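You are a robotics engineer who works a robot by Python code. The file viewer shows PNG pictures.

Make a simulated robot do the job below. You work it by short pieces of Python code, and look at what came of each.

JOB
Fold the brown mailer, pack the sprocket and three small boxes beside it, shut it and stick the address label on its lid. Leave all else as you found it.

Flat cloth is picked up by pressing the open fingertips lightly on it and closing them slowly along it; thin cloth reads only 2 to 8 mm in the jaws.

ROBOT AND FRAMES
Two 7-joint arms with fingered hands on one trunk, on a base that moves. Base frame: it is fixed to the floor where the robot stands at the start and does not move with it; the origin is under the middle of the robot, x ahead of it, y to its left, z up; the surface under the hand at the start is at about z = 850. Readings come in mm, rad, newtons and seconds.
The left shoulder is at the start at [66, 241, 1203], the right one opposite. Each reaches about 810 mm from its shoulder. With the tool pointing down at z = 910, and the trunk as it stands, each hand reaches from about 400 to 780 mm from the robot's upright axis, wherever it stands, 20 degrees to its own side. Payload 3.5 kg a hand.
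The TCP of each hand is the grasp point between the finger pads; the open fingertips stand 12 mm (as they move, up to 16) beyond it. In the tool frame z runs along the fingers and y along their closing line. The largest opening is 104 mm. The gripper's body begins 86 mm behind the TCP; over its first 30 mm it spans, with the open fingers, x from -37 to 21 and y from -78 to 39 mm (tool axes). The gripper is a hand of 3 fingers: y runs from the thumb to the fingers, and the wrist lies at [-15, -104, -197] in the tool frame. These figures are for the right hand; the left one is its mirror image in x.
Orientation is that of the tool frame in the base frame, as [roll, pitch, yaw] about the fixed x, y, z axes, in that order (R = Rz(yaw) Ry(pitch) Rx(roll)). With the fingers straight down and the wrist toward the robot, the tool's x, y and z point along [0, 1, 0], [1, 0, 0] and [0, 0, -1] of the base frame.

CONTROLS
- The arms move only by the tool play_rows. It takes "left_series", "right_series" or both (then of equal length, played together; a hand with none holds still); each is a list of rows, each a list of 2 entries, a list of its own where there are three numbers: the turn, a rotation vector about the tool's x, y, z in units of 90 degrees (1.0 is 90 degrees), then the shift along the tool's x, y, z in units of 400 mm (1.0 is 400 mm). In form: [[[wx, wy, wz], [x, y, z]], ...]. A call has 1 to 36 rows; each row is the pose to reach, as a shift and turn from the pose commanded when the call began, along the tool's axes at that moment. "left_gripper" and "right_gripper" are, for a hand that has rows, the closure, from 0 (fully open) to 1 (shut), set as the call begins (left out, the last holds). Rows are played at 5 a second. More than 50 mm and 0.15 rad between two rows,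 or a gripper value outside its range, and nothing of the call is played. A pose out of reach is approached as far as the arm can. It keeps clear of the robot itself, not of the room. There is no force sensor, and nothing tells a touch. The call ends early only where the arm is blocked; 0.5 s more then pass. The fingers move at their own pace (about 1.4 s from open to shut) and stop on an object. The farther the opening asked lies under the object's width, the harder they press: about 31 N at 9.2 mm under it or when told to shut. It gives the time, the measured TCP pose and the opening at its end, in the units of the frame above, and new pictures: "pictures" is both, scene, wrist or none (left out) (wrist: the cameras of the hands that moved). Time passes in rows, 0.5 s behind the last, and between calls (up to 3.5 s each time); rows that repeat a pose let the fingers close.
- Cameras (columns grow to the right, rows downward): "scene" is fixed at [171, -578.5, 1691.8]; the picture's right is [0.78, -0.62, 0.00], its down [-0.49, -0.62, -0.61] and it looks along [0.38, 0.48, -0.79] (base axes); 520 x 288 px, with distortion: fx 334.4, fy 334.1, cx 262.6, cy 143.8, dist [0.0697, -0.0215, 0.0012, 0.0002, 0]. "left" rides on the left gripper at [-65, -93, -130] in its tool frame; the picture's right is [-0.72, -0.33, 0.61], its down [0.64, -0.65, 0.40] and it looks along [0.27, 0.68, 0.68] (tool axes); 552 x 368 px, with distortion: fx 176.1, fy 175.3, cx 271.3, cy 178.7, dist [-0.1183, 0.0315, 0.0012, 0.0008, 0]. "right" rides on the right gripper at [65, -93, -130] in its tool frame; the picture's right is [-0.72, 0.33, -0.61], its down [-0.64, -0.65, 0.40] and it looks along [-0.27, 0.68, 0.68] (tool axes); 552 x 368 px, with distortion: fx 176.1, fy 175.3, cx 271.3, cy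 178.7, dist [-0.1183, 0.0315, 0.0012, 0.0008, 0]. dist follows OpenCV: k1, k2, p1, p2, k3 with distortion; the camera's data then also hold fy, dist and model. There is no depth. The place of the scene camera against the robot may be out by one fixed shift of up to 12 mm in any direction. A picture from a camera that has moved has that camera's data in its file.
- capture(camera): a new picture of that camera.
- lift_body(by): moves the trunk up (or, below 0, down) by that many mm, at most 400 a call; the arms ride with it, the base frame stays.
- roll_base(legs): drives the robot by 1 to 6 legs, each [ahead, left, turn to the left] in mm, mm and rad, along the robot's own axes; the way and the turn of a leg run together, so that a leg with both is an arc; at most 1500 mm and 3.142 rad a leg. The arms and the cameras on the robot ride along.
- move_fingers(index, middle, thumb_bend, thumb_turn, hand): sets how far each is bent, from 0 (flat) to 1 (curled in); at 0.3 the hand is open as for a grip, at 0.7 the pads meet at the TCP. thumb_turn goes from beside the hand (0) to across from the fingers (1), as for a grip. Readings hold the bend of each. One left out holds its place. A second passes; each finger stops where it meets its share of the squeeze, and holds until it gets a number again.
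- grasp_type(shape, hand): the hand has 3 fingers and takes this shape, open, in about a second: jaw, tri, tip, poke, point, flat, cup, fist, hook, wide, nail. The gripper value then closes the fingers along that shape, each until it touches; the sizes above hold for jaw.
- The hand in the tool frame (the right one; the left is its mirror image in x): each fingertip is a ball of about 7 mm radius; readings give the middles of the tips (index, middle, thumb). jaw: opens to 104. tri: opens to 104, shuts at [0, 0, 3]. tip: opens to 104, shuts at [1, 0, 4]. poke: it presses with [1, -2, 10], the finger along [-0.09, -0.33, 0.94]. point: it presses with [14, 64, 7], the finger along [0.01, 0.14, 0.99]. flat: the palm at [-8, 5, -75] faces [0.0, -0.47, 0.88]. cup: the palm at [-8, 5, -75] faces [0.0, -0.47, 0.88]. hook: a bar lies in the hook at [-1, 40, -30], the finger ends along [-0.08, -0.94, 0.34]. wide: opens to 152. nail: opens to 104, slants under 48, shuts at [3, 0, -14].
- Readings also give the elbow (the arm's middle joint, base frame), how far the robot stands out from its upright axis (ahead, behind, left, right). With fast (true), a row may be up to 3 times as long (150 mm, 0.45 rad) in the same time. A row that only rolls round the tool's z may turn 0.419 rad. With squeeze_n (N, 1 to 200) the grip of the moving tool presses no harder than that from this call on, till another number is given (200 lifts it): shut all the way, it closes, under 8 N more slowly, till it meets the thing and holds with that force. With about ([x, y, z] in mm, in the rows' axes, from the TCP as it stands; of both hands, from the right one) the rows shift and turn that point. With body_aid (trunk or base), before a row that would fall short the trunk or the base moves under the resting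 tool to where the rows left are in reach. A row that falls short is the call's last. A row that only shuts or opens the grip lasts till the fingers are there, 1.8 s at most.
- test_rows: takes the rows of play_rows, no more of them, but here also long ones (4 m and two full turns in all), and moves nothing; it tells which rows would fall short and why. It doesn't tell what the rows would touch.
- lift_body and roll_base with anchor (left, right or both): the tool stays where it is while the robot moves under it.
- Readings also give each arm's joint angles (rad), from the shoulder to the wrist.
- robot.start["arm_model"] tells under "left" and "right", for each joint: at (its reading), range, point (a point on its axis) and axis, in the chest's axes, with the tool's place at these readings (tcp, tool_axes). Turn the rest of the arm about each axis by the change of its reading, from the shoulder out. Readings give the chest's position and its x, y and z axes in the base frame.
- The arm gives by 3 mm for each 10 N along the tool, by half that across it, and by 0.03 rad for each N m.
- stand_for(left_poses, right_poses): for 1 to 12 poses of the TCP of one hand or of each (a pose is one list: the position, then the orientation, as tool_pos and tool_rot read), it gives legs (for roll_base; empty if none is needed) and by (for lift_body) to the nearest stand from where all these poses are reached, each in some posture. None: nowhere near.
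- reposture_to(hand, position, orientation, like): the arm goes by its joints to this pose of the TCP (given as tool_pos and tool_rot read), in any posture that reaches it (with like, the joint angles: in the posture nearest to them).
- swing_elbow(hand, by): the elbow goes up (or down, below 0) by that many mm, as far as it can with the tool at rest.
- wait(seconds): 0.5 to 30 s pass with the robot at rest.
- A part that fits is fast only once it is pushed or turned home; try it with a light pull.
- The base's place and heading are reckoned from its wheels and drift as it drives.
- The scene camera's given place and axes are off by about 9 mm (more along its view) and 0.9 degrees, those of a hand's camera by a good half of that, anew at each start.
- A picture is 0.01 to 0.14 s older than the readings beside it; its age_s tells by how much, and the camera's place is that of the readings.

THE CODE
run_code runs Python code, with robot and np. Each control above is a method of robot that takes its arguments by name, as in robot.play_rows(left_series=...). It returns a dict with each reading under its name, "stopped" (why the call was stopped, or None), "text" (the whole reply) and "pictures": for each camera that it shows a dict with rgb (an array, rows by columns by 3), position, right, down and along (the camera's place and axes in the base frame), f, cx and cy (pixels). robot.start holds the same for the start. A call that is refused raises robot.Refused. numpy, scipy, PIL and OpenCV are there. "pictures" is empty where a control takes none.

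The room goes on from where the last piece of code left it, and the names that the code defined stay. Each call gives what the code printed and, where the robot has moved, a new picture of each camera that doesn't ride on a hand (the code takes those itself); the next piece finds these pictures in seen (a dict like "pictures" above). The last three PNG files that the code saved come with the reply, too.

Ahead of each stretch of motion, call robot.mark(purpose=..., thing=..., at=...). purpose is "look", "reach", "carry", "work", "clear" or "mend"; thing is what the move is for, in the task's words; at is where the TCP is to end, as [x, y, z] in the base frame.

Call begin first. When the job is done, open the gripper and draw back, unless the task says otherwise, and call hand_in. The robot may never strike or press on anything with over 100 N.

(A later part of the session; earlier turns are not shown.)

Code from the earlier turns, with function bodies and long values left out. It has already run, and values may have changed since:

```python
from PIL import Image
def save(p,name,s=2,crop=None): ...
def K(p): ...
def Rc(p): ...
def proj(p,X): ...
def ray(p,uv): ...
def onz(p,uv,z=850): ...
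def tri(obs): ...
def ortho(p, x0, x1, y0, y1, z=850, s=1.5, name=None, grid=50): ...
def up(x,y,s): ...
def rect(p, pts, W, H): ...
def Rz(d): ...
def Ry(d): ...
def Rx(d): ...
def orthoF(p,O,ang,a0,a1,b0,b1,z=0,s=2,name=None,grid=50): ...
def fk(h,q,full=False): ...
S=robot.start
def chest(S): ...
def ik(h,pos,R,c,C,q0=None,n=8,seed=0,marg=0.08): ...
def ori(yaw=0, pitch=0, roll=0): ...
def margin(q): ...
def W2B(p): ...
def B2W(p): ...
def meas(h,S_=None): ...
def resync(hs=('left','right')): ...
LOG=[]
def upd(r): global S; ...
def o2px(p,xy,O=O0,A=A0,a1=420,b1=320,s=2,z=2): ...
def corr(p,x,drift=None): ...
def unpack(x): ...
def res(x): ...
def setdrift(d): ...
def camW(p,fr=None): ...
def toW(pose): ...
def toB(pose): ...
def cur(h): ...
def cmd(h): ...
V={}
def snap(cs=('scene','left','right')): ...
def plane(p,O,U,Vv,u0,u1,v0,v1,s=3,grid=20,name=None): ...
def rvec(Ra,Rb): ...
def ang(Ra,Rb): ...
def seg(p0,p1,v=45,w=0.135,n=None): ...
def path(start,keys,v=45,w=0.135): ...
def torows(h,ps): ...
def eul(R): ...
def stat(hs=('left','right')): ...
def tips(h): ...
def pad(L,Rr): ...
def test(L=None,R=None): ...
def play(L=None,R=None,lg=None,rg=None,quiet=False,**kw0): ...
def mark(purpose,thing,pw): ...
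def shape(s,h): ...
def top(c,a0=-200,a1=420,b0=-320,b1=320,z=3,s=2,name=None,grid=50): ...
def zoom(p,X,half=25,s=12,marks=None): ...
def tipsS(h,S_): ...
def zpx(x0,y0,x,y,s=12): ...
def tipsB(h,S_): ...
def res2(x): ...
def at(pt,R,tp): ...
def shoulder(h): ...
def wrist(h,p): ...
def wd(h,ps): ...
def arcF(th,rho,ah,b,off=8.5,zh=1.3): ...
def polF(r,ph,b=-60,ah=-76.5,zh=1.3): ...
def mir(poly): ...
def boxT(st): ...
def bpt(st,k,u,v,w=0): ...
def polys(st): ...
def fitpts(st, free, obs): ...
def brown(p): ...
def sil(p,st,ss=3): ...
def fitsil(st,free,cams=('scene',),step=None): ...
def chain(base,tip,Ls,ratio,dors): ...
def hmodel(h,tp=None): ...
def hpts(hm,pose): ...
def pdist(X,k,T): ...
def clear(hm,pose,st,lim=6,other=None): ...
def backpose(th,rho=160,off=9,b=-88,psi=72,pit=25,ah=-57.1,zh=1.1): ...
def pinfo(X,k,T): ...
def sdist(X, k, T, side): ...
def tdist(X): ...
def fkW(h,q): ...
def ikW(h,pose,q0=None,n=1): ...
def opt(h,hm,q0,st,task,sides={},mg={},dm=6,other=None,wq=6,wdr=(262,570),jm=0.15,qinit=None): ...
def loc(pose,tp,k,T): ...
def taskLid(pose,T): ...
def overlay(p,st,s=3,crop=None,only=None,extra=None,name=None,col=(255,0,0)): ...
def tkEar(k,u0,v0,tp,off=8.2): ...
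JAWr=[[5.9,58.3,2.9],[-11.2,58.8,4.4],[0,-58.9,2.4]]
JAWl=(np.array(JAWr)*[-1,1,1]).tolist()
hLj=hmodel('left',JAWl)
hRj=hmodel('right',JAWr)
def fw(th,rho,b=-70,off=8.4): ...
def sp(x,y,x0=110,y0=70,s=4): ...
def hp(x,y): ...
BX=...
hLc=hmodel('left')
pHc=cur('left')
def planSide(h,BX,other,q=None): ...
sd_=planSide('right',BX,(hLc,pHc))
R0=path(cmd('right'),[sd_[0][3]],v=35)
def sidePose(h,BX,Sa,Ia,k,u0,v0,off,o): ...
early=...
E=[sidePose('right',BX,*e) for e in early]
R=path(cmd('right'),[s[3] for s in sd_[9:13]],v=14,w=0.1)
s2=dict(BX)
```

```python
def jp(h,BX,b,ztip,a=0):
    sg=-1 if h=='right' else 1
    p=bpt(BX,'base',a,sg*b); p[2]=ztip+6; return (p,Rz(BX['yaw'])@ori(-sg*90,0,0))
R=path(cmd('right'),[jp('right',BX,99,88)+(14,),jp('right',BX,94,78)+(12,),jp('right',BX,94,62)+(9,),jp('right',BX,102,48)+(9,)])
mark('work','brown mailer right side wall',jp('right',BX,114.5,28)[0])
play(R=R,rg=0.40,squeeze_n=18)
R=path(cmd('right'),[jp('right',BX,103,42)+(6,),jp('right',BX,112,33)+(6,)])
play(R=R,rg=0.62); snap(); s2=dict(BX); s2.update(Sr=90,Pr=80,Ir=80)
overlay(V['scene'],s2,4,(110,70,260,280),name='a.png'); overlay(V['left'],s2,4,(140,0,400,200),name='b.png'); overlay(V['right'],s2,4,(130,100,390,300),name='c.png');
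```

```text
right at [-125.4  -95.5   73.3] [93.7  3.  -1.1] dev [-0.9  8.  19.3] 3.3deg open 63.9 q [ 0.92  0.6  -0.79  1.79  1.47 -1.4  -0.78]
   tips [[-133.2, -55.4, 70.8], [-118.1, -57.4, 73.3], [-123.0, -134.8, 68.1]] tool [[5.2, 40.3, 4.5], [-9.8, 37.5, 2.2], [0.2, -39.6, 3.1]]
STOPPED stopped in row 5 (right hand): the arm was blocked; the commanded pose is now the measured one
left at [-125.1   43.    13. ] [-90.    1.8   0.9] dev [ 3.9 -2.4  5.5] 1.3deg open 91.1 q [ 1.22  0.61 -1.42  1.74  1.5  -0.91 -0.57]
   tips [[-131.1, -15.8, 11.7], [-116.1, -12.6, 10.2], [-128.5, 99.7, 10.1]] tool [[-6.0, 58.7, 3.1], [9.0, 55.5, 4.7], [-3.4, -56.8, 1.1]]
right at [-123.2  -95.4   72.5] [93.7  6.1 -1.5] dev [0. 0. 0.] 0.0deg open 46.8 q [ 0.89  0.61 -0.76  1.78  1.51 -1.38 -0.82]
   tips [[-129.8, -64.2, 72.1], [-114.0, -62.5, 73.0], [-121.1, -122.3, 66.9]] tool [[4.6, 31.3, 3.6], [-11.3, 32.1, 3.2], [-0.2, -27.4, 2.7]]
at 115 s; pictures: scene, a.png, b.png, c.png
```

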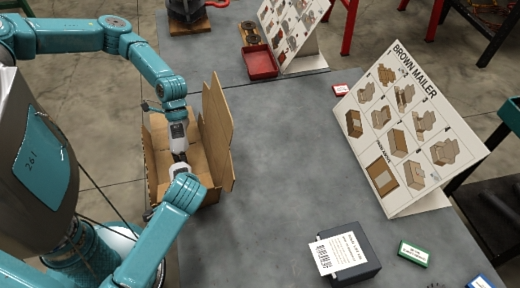

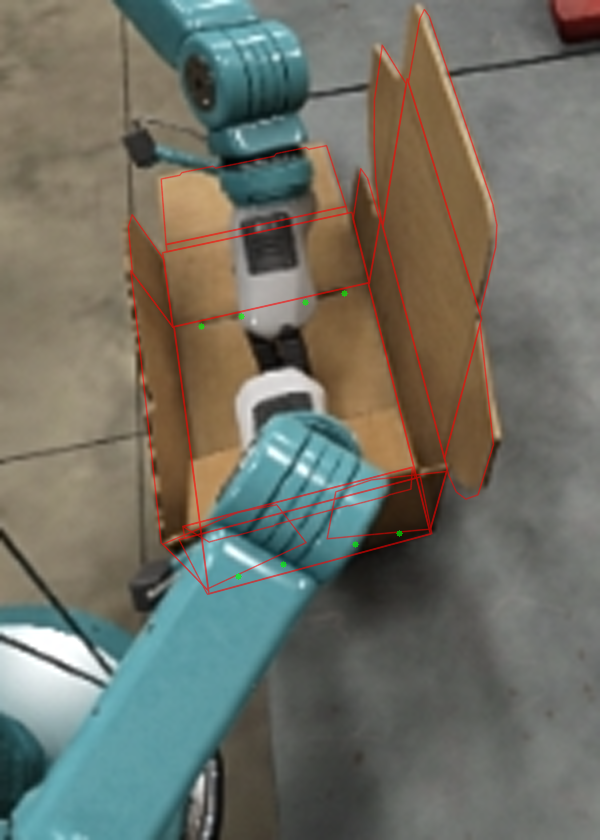

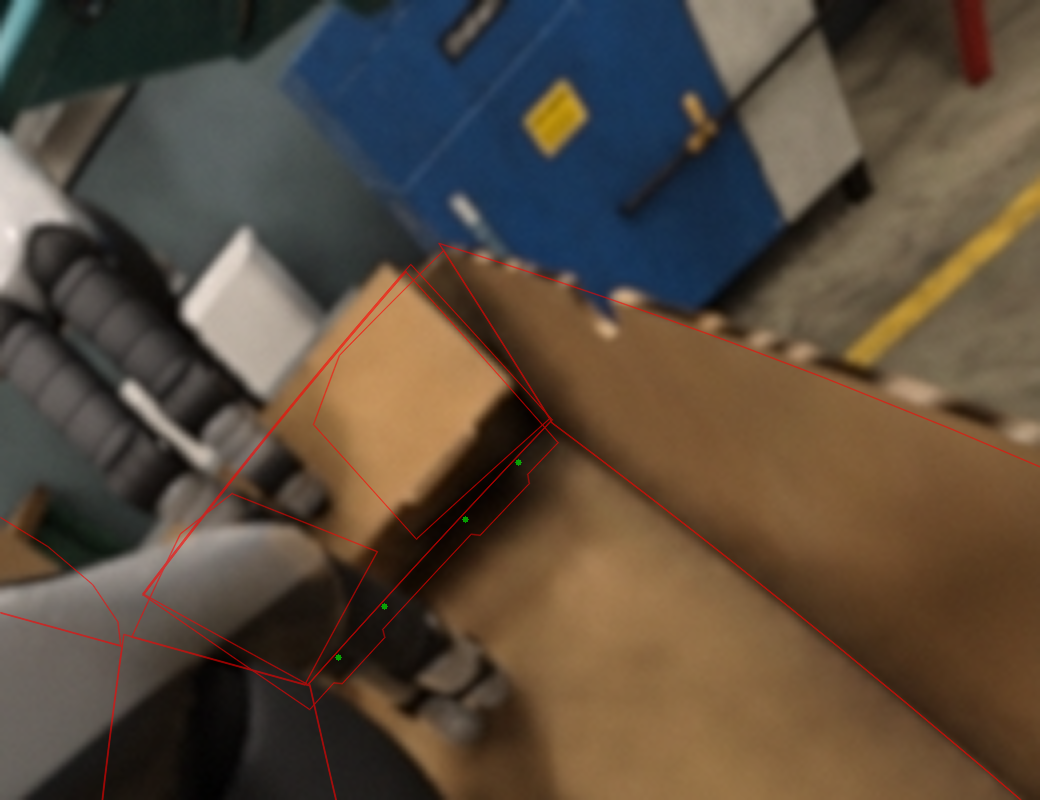

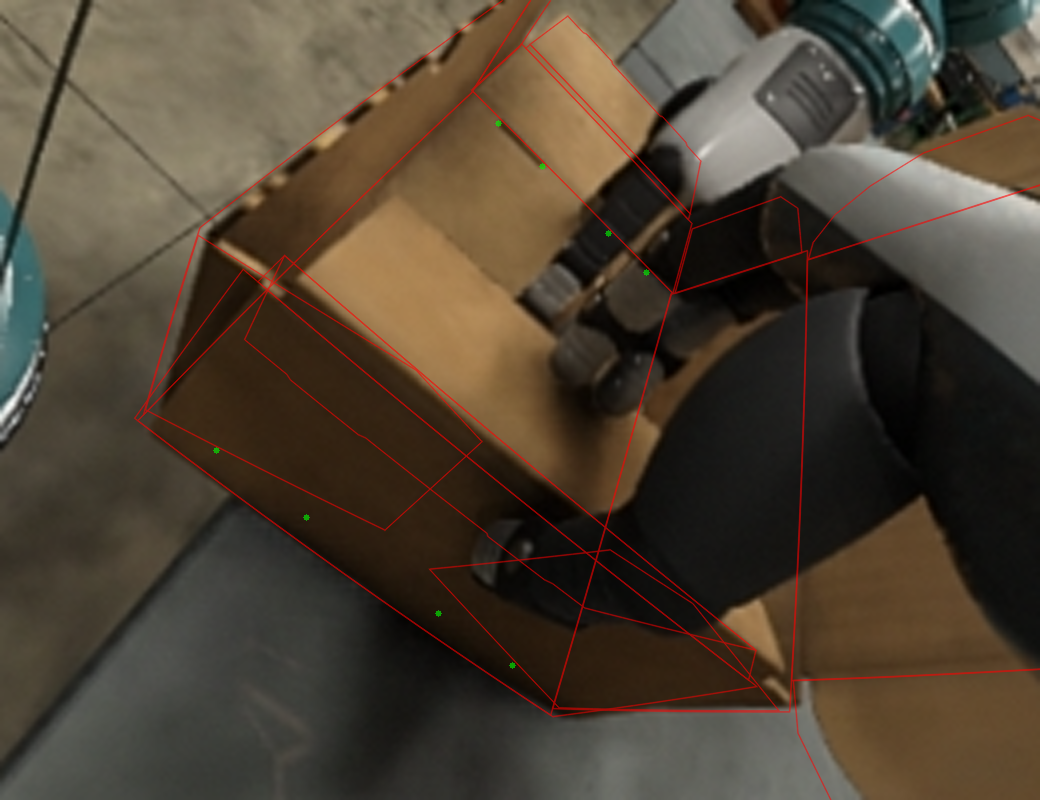

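```python
lc,rc,sc=V['left'],V['right'],V['scene']
s2=dict(BX); s2.update(Sr=90,Pr=55,Ir=55)
s2=fitpts(s2,['Sr','Ir'],[(lc,'Ir',-70.5,-280.3,sp(512,385,140,0)),(rc,'Ir',-70.5,-280.3,sp(392,198,130,100)),(lc,'Ir',-74,-205,sp(388,268,140,0)),(rc,'Sr',-77.5,-197,sp(282,292,130,100))])
print([np.round(bpt(s2,'Ir',0,v),1) for v in (-205,-280)])
print(clear(hmodel('left'),cur('left'),s2,lim=15)); print(clear(hmodel('right'),cur('right'),s2,lim=15,other=(hmodel('left'),cur('left'))))
overlay(lc,None,8,(180,40,300,170),name='a.png'); overlay(rc,None,8,(165,135,335,290),name='b.png'); overlay(sc,None,10,(135,150,235,225),name='c.png');
```

```text
{'Sr': 90.6, 'Ir': 58.4} res [ 3.   0.5 -1.  -3.3  2.6 -1.  -9.2 -6.4]
[array([-124. , -112.1,   84.6]), array([-128. ,  -43.7,   54.1])]
{'idx-base': 7, 'idxTip-base': 2, 'mid-base': 5, 'midTip-base': 1, 'thb-base': 5, 'thbTip-base': 0, 'thb-Sl': 13, 'thbTip-Sl': 10, 'mid-Ir': 14, 'idx-table': 9, 'idxTip-table': 5, 'mid-table': 7, 'midTip-table': 3, 'thb-table': 7, 'thbTip-table': 3}
{'thbTip-EFr': 14, 'thb-EBr': 13, 'thbTip-EBr': 10, 'thb-Sr': -2, 'thbTip-Sr': -5, 'thb-Pr': 2, 'thbTip-Pr': 5, 'idx-Ir': 4, 'idxTip-Ir': 0, 'mid-Ir': 5, 'midTip-Ir': 1, 'thb-Ir': 10, 'thbTip-Ir': 12}
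at 115 s; pictures: a.png, b.png, c.png
```

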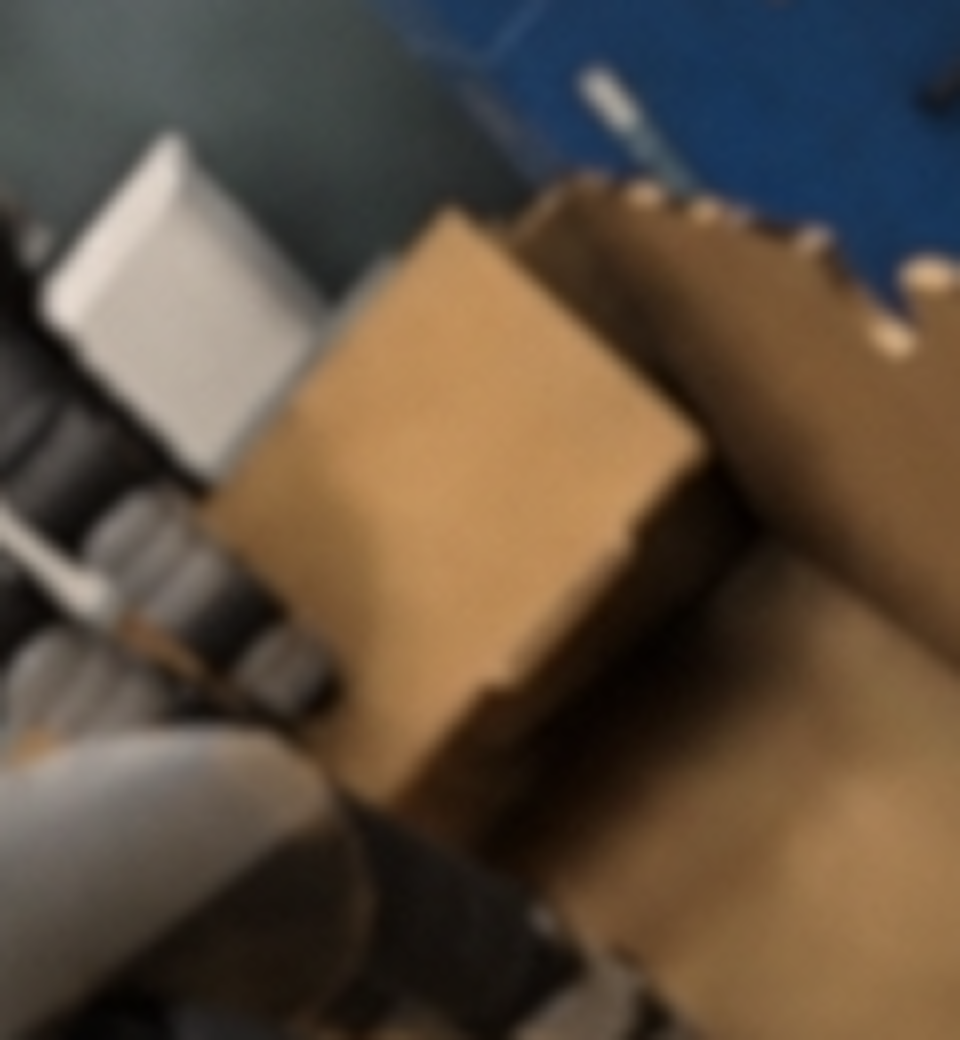

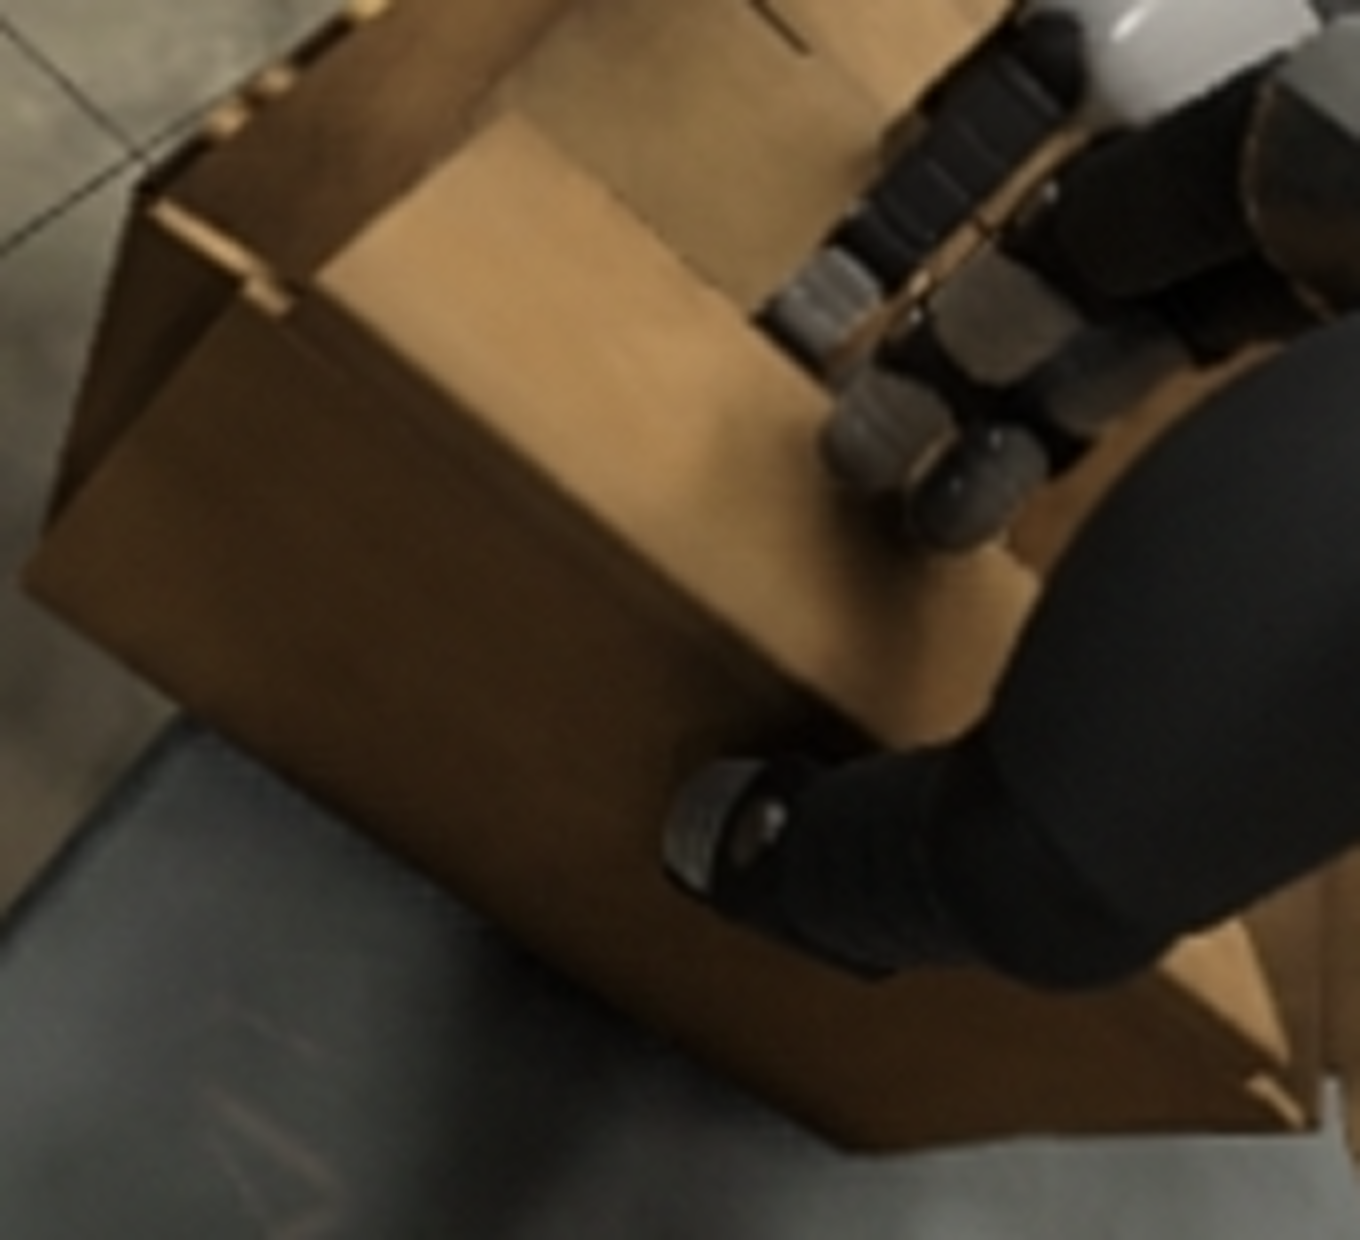

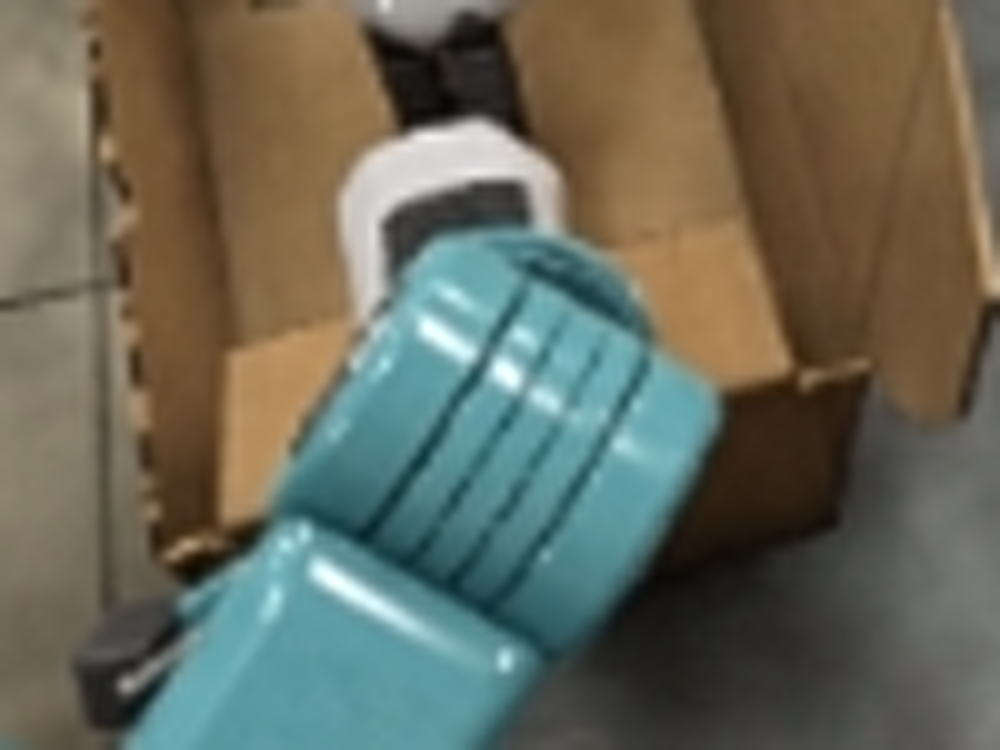

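```python
zl=lambda x,y: sp(x,y,180,40,8); zr=lambda x,y: sp(x,y,165,135,8); zs=lambda x,y: sp(x,y,135,150,10)
obs=[(lc,'Ir',-70.5,-280.3,zl(706,440)),(lc,'Ir',-74,-205,zl(450,210)),(lc,'F',-154.6,-115.8,zl(580,178)),
(rc,'Ir',-70.5,-280.3,zr(510,112)),(rc,'Ir',-74,-205,zr(316,274)),(rc,'Sr',-77.5,-197,zr(243,288)),(rc,'Sr',-77.5,-118,zr(28,580)),(rc,'Sr',77.5,-118,zr(850,1152)),(rc,'F',-154.6,-115.8,zr(142,188)),(rc,'Ir',74,-205,zr(1288,1060)),(rc,'Sr',77.5,-197,zr(1300,1122)),
(sc,'Ir',-70.5,-280.3,zs(228,355)),(sc,'Ir',70.5,-280.3,zs(735,222)),(sc,'Ir',74,-205,zs(790,374)),(sc,'Ir',-74,-205,zs(222,527)),(sc,'B',155,-115.8,zs(866,366)),(sc,'F',-154.6,-115.8,zs(162,555)),(sc,'Sr',77.5,-118,zs(838,520))]
s2=fitpts(s2,['a','b','yaw','Sr','Pr','Ir','F','B'],obs)
print([np.round(bpt(s2,'Ir',0,v),1) for v in (-205,-280)])
overlay(rc,s2,8,(165,135,335,290),name='b.png',only=['Sr','Pr','Ir','F','EFr','EBr']);
```

```text
{'a': -127.0, 'b': 0.4, 'yaw': 3.9, 'Sr': 88.1, 'Pr': 30.1, 'Ir': 85.7, 'F': 78.5, 'B': 79.1} res [-2.7  1.8 -1.2  0.7 -3.  -0.3  0.1  0.4  0.4 -1.  -0.9  1.6 -0.5 -1.   0.  -0.3 -0.9 -0.8 -0.1 -0.  -5.6 -1.7  0.5 -0.3  1.  -0.1  0.9 -0.9  0.1 -0.8 -0.1
 -0.4 -0.4 -0.2  0.5  0.1]
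[array([-119.1, -116.2,   87.1]), array([-123.7,  -47.8,   56.7])]
at 115 s; pictures: b.png
```

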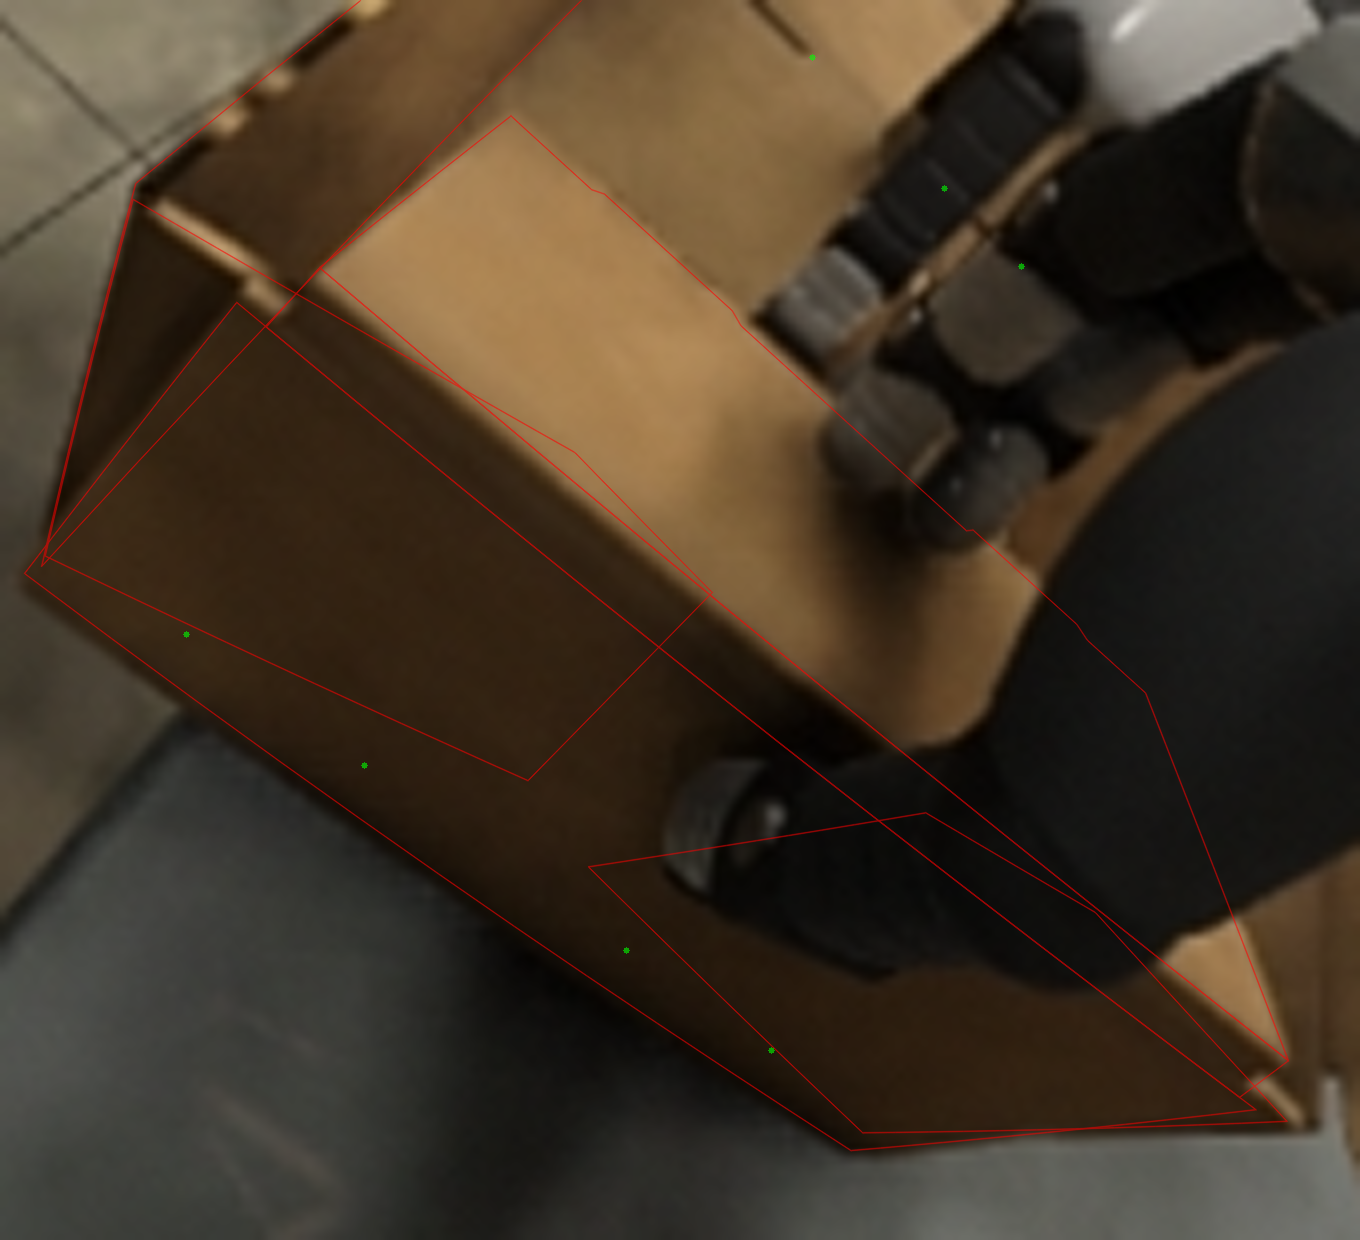

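```python
def bright(p,g=0.45):
    q=dict(p); q['rgb']=(255*np.clip(p['rgb']/255.*1.3,0,1)**g).astype(np.uint8); return q
cr=(180,50,300,175)
s1=dict(BX); s1.update(Sr=92,Pr=20,Ir=65)
a=overlay(bright(LOG[-2][3]['left']),None,6,cr); b=overlay(bright(LOG[-2][3]['left']),s1,6,cr,only=['EFr','EBr'])
c=overlay(bright(lc),None,6,cr); d=overlay(bright(LOG[-3][3]['left']),s1,6,cr,only=['EFr','EBr'])
Image.fromarray(np.vstack([np.hstack([a,b]),np.hstack([c,d])])).save('a.png')
overlay(bright(rc),None,14,(170,145,230,195),name='b.png');
```

```text
at 115 s; pictures: a.png, b.png
```

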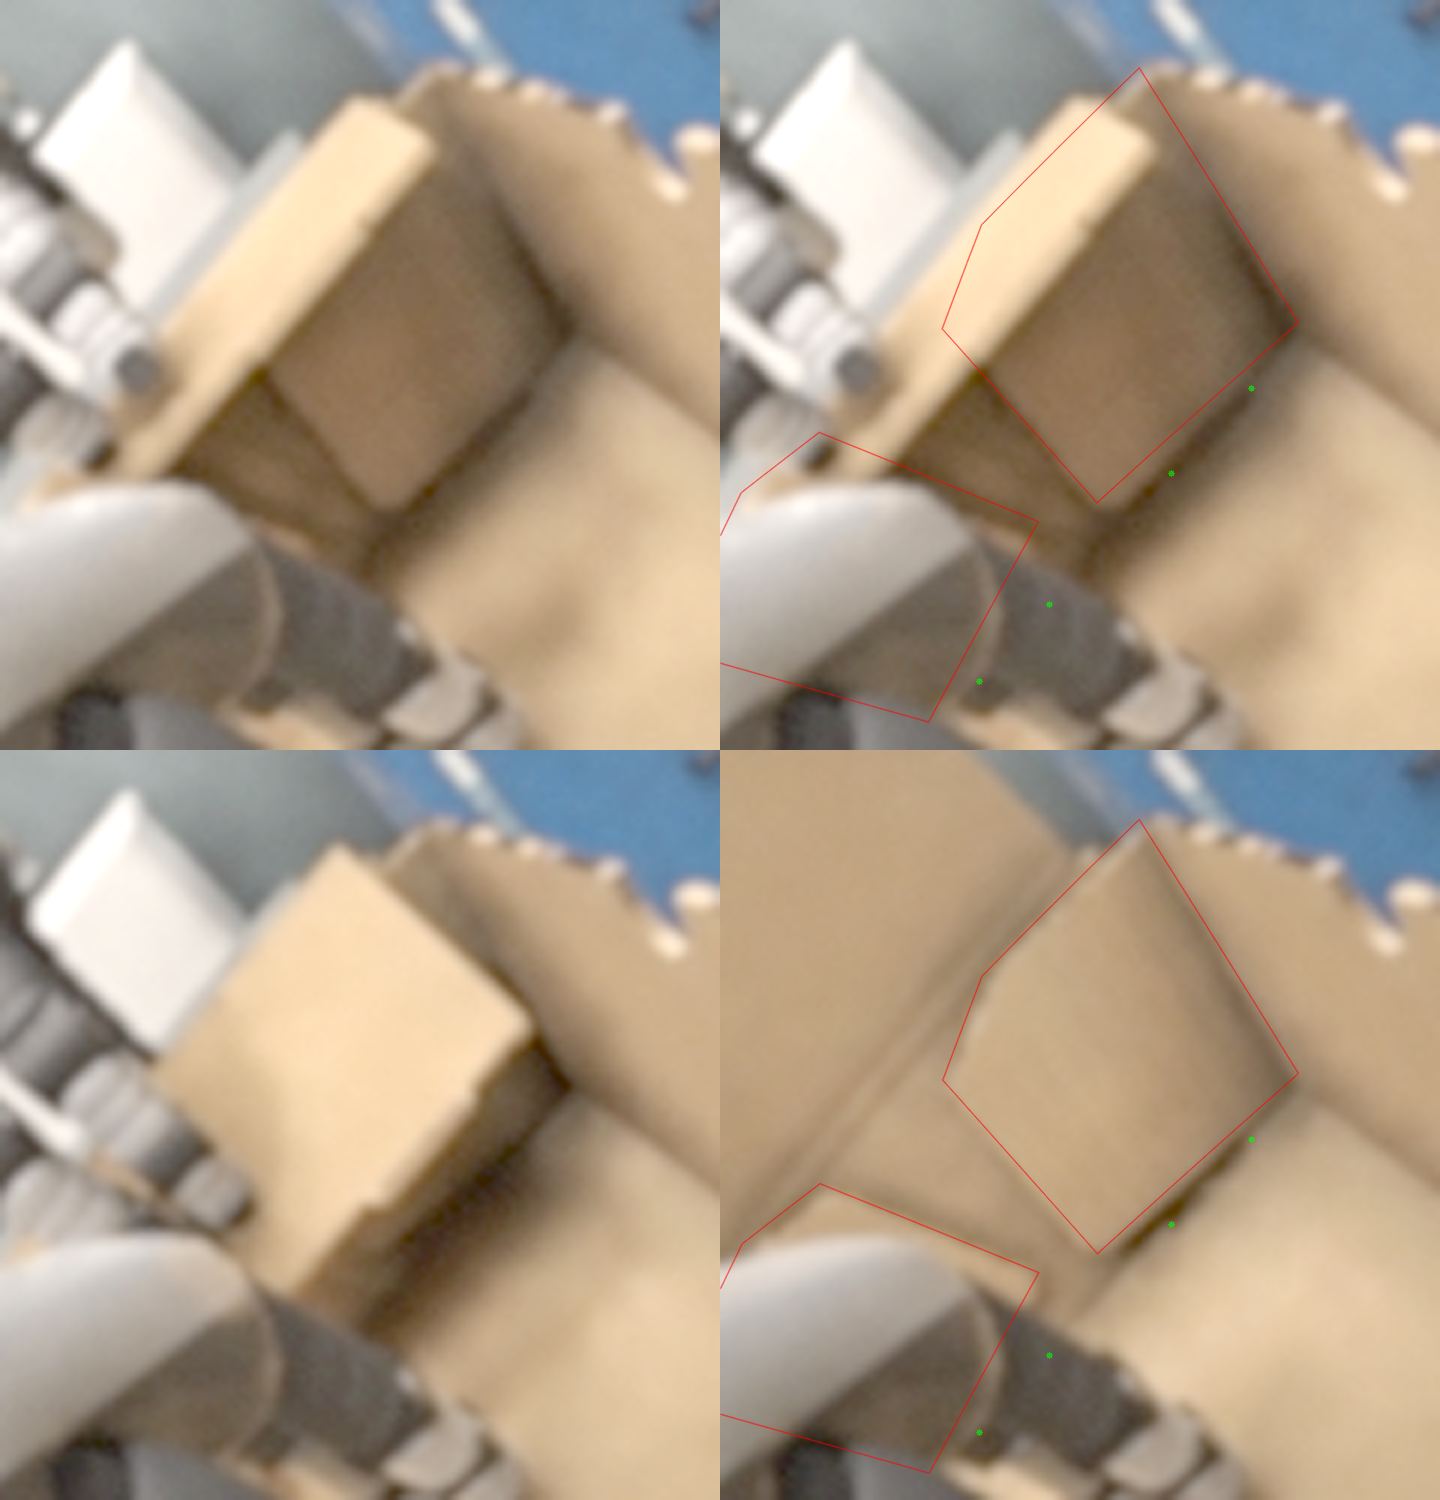

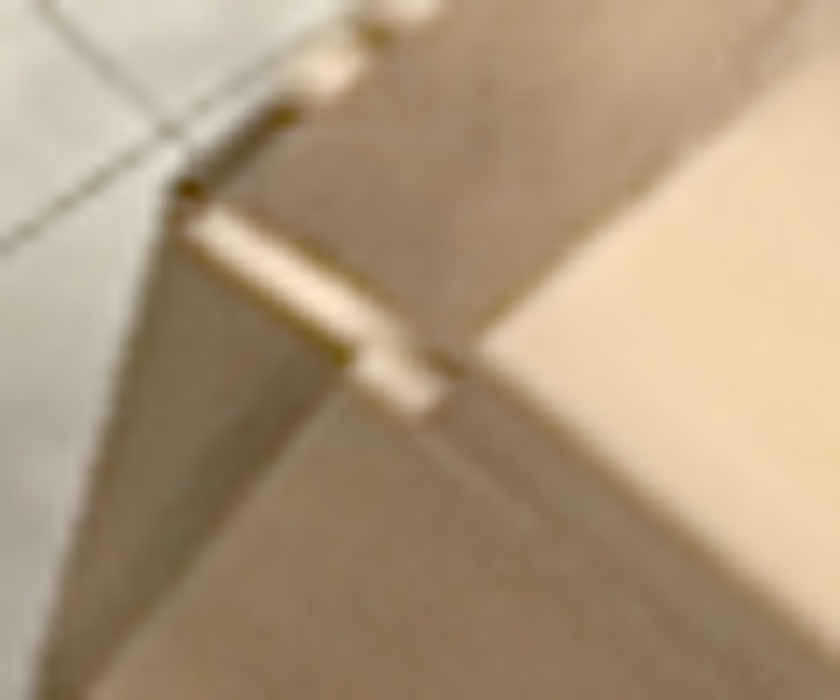

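```python
BX.update(Sr=89,Pr=20,Ir=95,F=80,B=78,EFr=99,EBr=101,L=0)
hRc=hmodel('right'); pRc=cur('right'); JL=np.array(JAWl)
q=ikW('left',at(bpt(BX,'EBl',110,210,-22),Rz(3.3)@ori(-105,5,0),JL[1]))[1]; sol6=[]
for e,off,o,v0 in [(0,20,(-108,8,0),205),(0,17,(-108,8,0),172),(14,8.2,(-108,8,0),170),(35,8.2,(-104,5,0),170),(55,8.2,(-100,2,0),168),(75,8.2,(-95,0,0),168),(95,8.2,(-88,0,0),168),(115,8.2,(-80,0,0),168),(134,8.2,(-72,0,0),168)]:
    s=dict(BX); s['EBl']=e
    def tk(pose,T):
        a_=loc(pose,JL[1],'EBl',T); b_=loc(pose,JL[0],'EBl',T); t=1/(1+np.exp((b_[2]-a_[2])/1.5)); m=t*a_+(1-t)*b_
        return np.r_[2*(max(a_[2],b_[2])+off),0.5*(m[0]-108),0.6*(m[1]-v0),15*rvec(Rz(3.3)@ori(*o),pose[1])]
    q,p,c=opt('left',hLj,q,s,tk,{'EBl':-1},{'EBl':-0.3,'Dl':8,'table':10},other=(hRc,pRc),wdr=(266,572),jm=0.15,wq=3); sol6.append((e,q,p))
    T=boxT(s); print(e,round(c,1),np.round(q,2),eul(p[1]),np.round(loc(p,JL[1],'EBl',T)),np.round(loc(p,JL[0],'EBl',T)),wd('left',[p]),clear(hLj,p,s,lim=7))
pl=cmd('left')
L=path(pl,[(pl[0]+[0,12,32],pl[1],25),at(bpt(BX,'base',25,200,45),Rz(3.3)@ori(-98,5,0),JL[1]),sol6[0][2],sol6[1][2]+(25,)],v=40)
print([clear(hLj,p,BX,lim=6) for p in L]); L2=path(L[-1],[s[2] for s in sol6[2:]],v=14,w=0.1); test(L=L+L2)
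```

```text
0 1.0 [ 1.3   0.65 -1.27  0.86  2.04 -1.47 -1.72] [-103.7    5.5    1. ] [110. 199. -36.] [108. 205. -20.] [551] {}
0 0.7 [ 1.32  0.58 -1.28  0.85  2.04 -1.47 -1.67] [-104.9    5.8   -0.6] [110. 166. -33.] [109. 172. -17.] [552] {'idx-EBl': 0}
14 3.8 [ 1.33  0.5  -1.31  0.69  2.07 -1.63 -1.61] [-104.6    8.   -11.7] [108. 161. -23.] [109. 170.  -9.] [565] {'idx-EBl': -1, 'idxTip-EBl': 1}
35 3.2 [ 1.26  0.67 -1.27  1.03  2.1  -1.47 -1.52] [-103.5    9.8   -7.2] [108. 156. -19.] [108. 170.  -9.] [533] {'idx-EBl': -1, 'idxTip-EBl': 1, 'mid-EBl': 5}
55 2.7 [ 1.21  0.81 -1.26  1.33  2.06 -1.28 -1.37] [-98.7   8.6  -3.7] [109. 152. -15.] [108. 168.  -9.] [492] {'idx-EBl': -1, 'idxTip-EBl': 1, 'mid-EBl': 0, 'midTip-EBl': 7}
75 3.8 [ 1.16  0.96 -1.27  1.64  1.97 -1.   -1.06] [-85.4   8.2  -3.5] [109. 152. -13.] [108. 169.  -9.] [439] {'idx-EBl': 0, 'idxTip-EBl': 1, 'mid-EBl': -2, 'midTip-EBl': 5}
95 5.3 [ 1.07  1.01 -1.24  1.74  2.   -0.87 -1.13] [-85.6  13.8   0.3] [109. 165.  -9.] [107. 181. -11.] [418] {'idx-EBl': 4, 'idxTip-EBl': 3, 'mid-EBl': -3, 'midTip-EBl': 1}
115 4.4 [ 1.08  1.02 -1.29  1.88  1.8  -0.72 -0.87] [-80.   12.4   1.9] [108. 168.  -9.] [105. 183. -15.] [390] {'idxTip-EBl': 7, 'mid-EBl': -2, 'midTip-EBl': 1}
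134 3.7 [ 1.11  0.98 -1.32  1.95  1.51 -0.7  -0.49] [-73.4   9.3   1.8] [108. 168.  -9.] [105. 182. -18.] [372] {'mid-EBl': -2, 'midTip-EBl': 1}
[{}, {}, {}, {}, {}, {}, {}, {}, {}, {'mid-EBl': -2, 'midTip-EBl': 5}, {}, {'idx-EBl': 4}, {'idx-EBl': 0}]
28 rows: every row is in reach
left fingertips at the last pose, as now bent (base frame): [[380.0, 53.0, 896.0], [396.0, 54.0, 895.0], [400.0, 168.0, 876.0]]
at 115 s; pictures: scene
```

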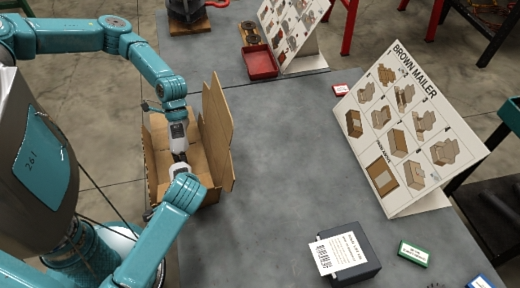

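```python
pl=cmd('left'); pr=cmd('right')
L=path(pl,[(pl[0]+[0,14,32],pl[1],25),at(bpt(BX,'base',35,212,45),Rz(3.3)@ori(-98,5,0),JL[1]),(sol6[0][2][0]+[0,12,0],sol6[0][2][1]),sol6[1][2]+(25,)],v=40)
print([clear(hLj,p,BX,lim=4) for p in L])
mark('mend','brown mailer left back ear',L[-1][0])
ok=play(L=L,R=[(pr[0]+[0,0,-2.5],pr[1])])
snap(['scene']); overlay(V['scene'],BX,4,(110,70,260,280),name='a.png');
```

```text
[{}, {}, {}, {}, {}, {}, {}, {}, {}, {}, {}, {}, {'idx-EBl': 0}]
left at [-19.  231.   28.1] [-105.     6.2    0.1] dev [1.  0.3 2.3] 0.8deg open 98.7 q [ 1.29  0.58 -1.22  0.86  2.   -1.48 -1.67]
   tips [[-40.0, 175.8, 31.3], [-23.8, 169.8, 31.8], [-4.0, 286.8, 19.7]] tool [[-6.0, 58.7, 3.1], [11.2, 60.4, 2.8], [0.0, -58.4, 2.1]]
right at [-122.9  -95.5   74.7] [93.8  5.6 -1.4] dev [ 0.3 -0.1  4.7] 0.4deg open 43.5 q [ 0.89  0.61 -0.76  1.78  1.5  -1.38 -0.82]
   tips [[-130.5, -68.1, 73.1], [-113.7, -64.8, 74.6], [-121.4, -123.9, 68.9]] tool [[5.8, 27.6, 4.2], [-11.2, 29.8, 3.3], [0.5, -28.9, 3.0]]
at 118 s; pictures: scene, a.png
```

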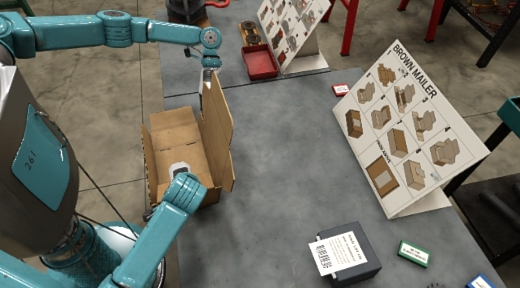

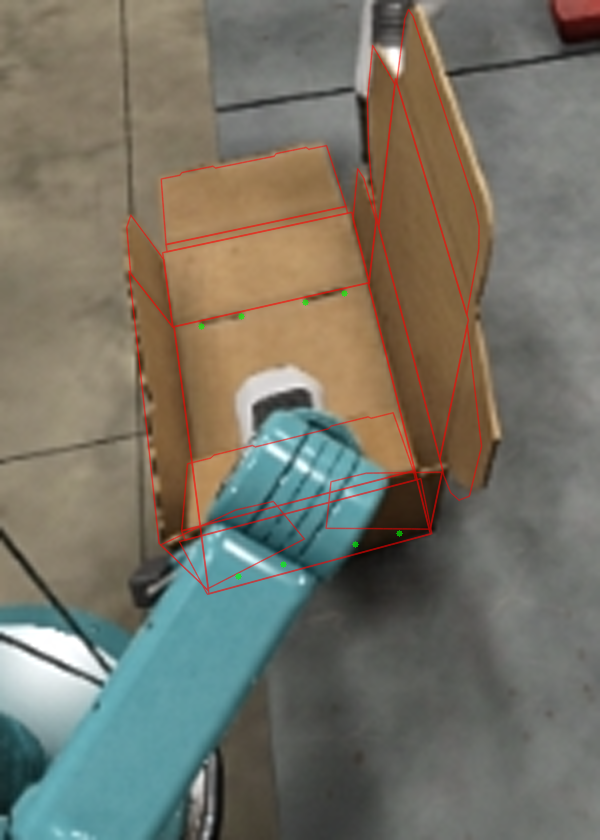

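```python
BX['B']=76
L2=path(cmd('left'),[s[2] for s in sol6[2:]],v=14,w=0.1)
mark('work','brown mailer left back ear',L2[-1][0])
ok=play(L=L2)
if ok:
    pe=L2[-1]
    L3=path(pe,[(pe[0]+[-12,50,5],pe[1],25),at(bpt(BX,'base',15,140,100),Rz(3.3)@ori(-40,3,0),JL[1])+(30,)])
    mark('clear','brown mailer left back ear',L3[-1][0])
    play(L=L3)
snap(); BX['EBl']=90
overlay(V['scene'],BX,4,(110,70,260,280),name='a.png'); overlay(V['left'],BX,2,name='b.png'); overlay(V['right'],BX,4,(130,100,390,300),name='c.png');
```

```text
left at [-118.8  139.    38.8] [-73.3  10.    2.2] dev [3.7 0.  3.3] 0.8deg open 96.0 q [ 1.13  0.99 -1.34  1.96  1.51 -0.68 -0.49]
   tips [[-107.9, 81.0, 46.4], [-91.5, 84.3, 46.8], [-135.9, 193.9, 26.7]] tool [[-6.0, 59.2, 2.5], [10.7, 60.7, 3.0], [-1.1, -58.7, 1.9]]
left at [-176.7  168.5  105.6] [-36.7   3.7   0.1] dev [0.7 3.4 3.2] 0.7deg open 95.5 q [ 1.15  1.14 -1.24  2.48  0.83 -1.09  0.77]
   tips [[-132.8, 128.3, 106.9], [-123.1, 142.5, 105.3], [-224.2, 202.6, 99.9]] tool [[-6.0, 59.2, 2.5], [11.1, 58.4, 4.1], [-1.1, -58.7, 1.9]]
at 126 s; pictures: scene, a.png, b.png, c.png
```

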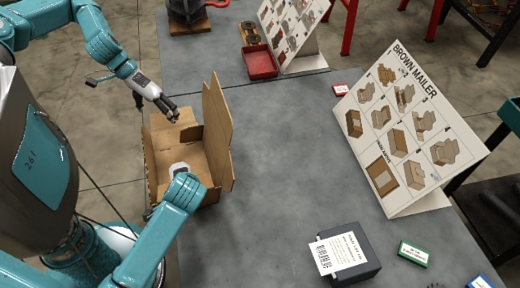

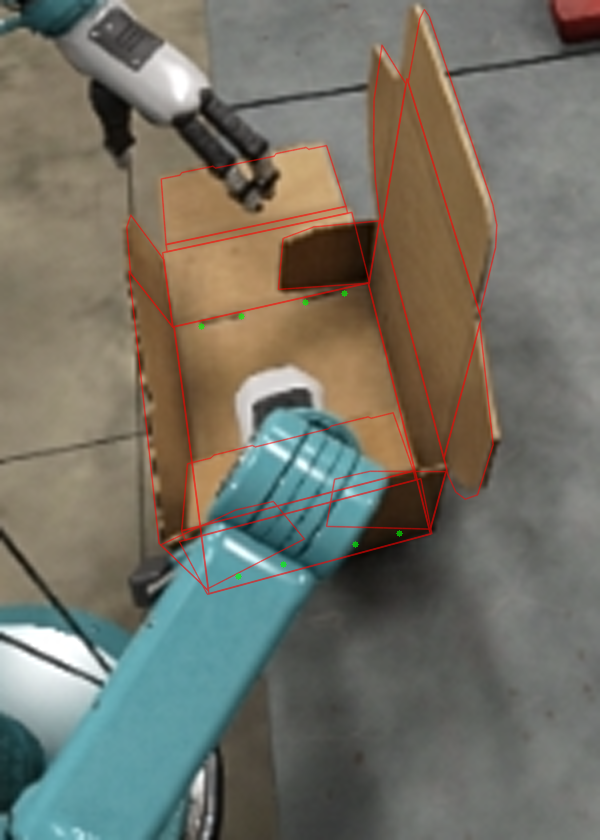

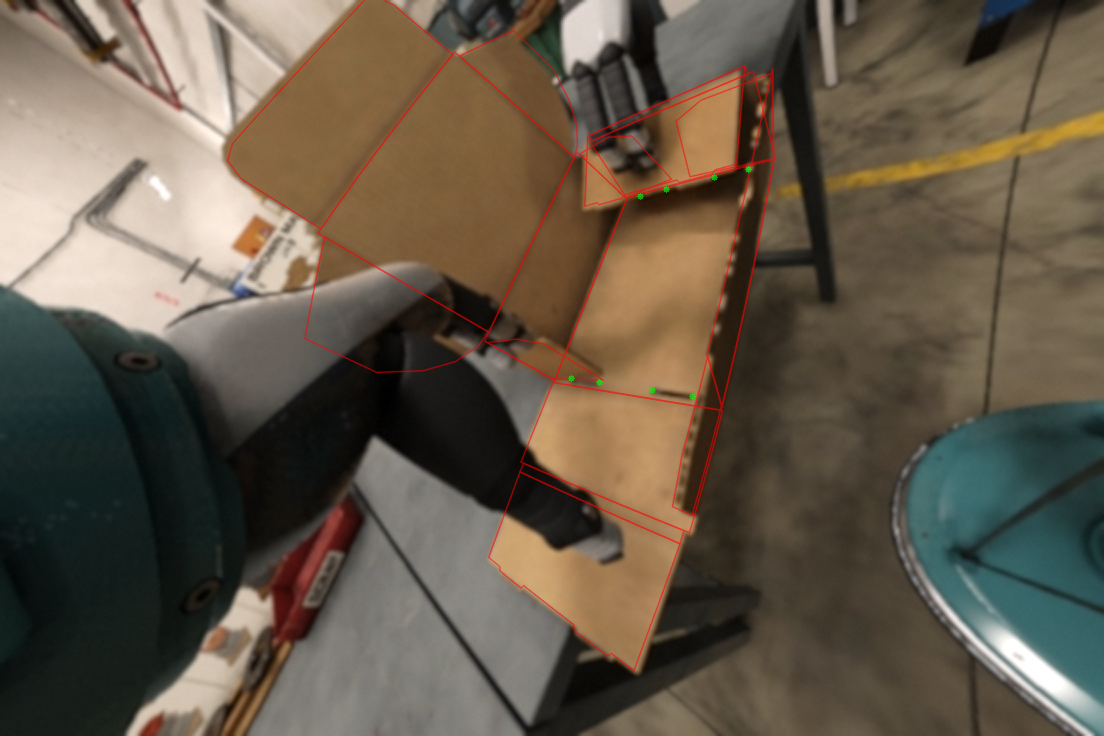

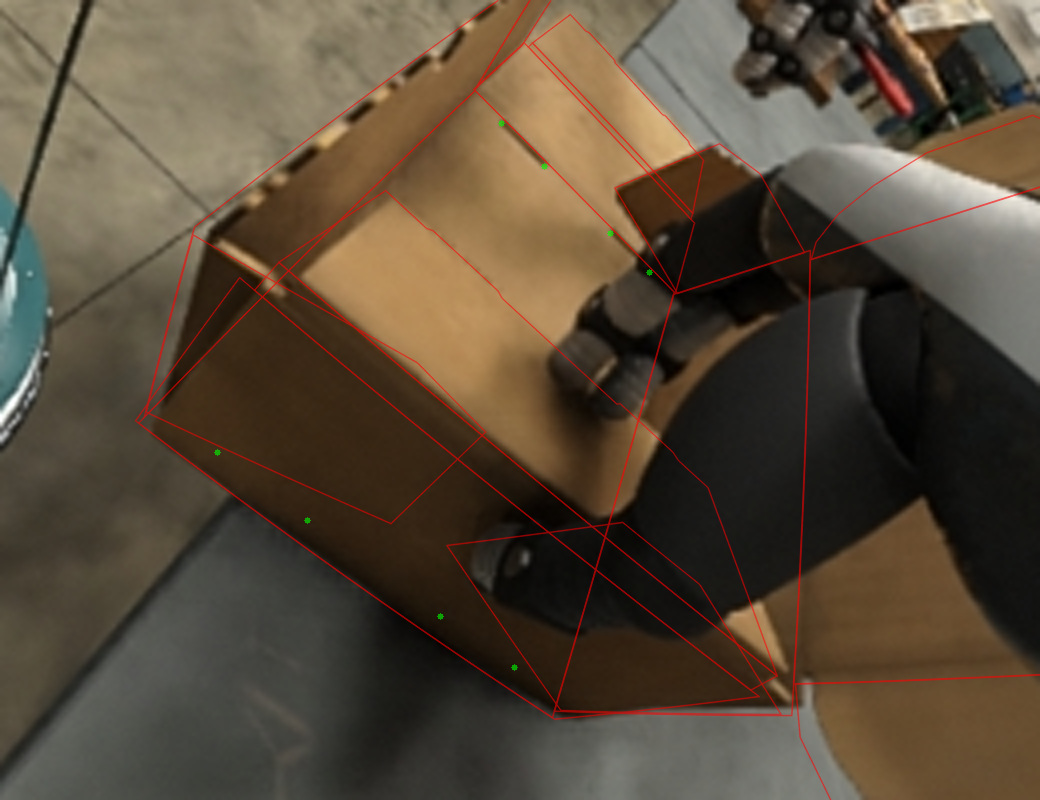

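```python
upd(robot.move_fingers(thumb_bend=0.08,hand='left')); print(S['left_fingertips'],S['left_bend'])
hLw=hmodel('left'); TMj=np.array([11.1,58.5,4.2])
RX=Rz(3.3)@ori(8,10,0)
def earTop(th,d=60,b=118,up=7.3):
    h=72.5-(d-49.5)*0.5; t=np.radians(th); return bpt(BX,'base',76.5+h*np.cos(t)-d*np.sin(t)-0.3*up,b,h*np.sin(t)+d*np.cos(t)+up)
pX=at(earTop(76,up=19),RX,TMj)
L=path(cmd('left'),[at(bpt(BX,'base',22,128,104),Rz(3.3)@ori(-22,-12,0),TMj),at(bpt(BX,'base',28,119,104),Rz(3.3)@ori(6,-8,0),TMj),pX],v=30)
print(wd('left',L),[clear(hLw,p,BX,lim=8) for p in L]); test(L=L)
for th in [76,88]:
    s=dict(BX); s['B']=th; p=at(earTop(th),RX,TMj); print(th,clear(hLw,p,s,lim=25))
```

```text
[[-6.0, 59.2, 2.5], [11.1, 58.4, 4.1], [1.4, -75.3, -6.0]] [0.31, 0.3, 0.0, 1.0]
[248, 256, 268, 282, 282, 284, 289, 295, 283, 274, 269] [{}, {}, {}, {}, {}, {}, {}, {}, {}, {}, {'thb-F': 8, 'thbTip-F': 6}]
11 rows: every row is in reach
left fingertips at the last pose, as now bent (base frame): [[393.0, 70.0, 956.0], [397.0, 86.0, 953.0], [265.0, 105.0, 939.0]]
76 {'thb-F': -2, 'thbTip-F': 0, 'thb-EFl': 18, 'thbTip-EFl': 19, 'idx-EBl': 12, 'idxTip-EBl': 9, 'mid-EBl': 3, 'midTip-EBl': 0}
88 {'thb-F': 7, 'thbTip-F': 18, 'thb-EFl': 22, 'idx-EBl': 11, 'idxTip-EBl': 8, 'mid-EBl': 3, 'midTip-EBl': 0}
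at 128 s; pictures: scene
```

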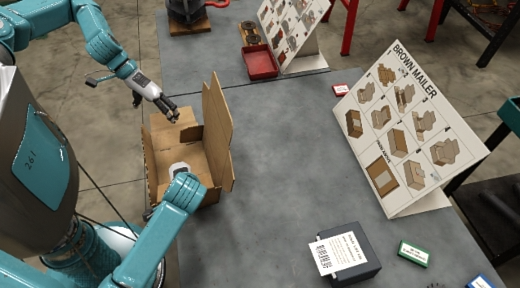

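```python
pX=at(earTop(76,d=63,b=117,up=16),RX,TMj)
L=path(cmd('left'),[at(bpt(BX,'base',22,128,104),Rz(3.3)@ori(-22,-12,0),TMj),at(bpt(BX,'base',22,118,106),Rz(3.3)@ori(6,-8,0),TMj),at(bpt(BX,'base',22,117,102),RX,TMj),pX],v=30)
mark('mend','brown mailer front and back walls',pX[0])
play(L=L); snap()
T=tips('left'); print(np.round((T-bpt(BX,'base',0,0))@Rz(3.3),1))
a=overlay(V['scene'],BX,8,(130,80,230,160),extra=T,only=['EBl','F']); b=overlay(V['right'],BX,8,(240,95,340,175),extra=T,only=['EBl','F'])
Image.fromarray(np.hstack([a,b])).save('a.png'); overlay(V['left'],BX,5,(190,120,400,320),name='b.png',extra=T,only=['EBl','F']);
```

```text
left at [-163.3   95.1   92.7] [11.6 10.4 -0.9] dev [2.5 0.7 2.6] 1.0deg open 119.5 q [ 1.57  0.43 -1.82  2.39  0.57 -1.92  2.12]
   tips [[-104.6, 101.1, 101.0], [-108.5, 117.7, 99.0], [-237.1, 81.7, 84.9]] tool [[-6.0, 59.2, 2.5], [11.1, 58.4, 4.1], [1.9, -75.2, -5.9]]
[[  31.7  101.1   99.9]
 [  28.7  118.    97.9]
 [-101.7   89.4   83.8]]
at 131 s; pictures: scene, a.png, b.png
```

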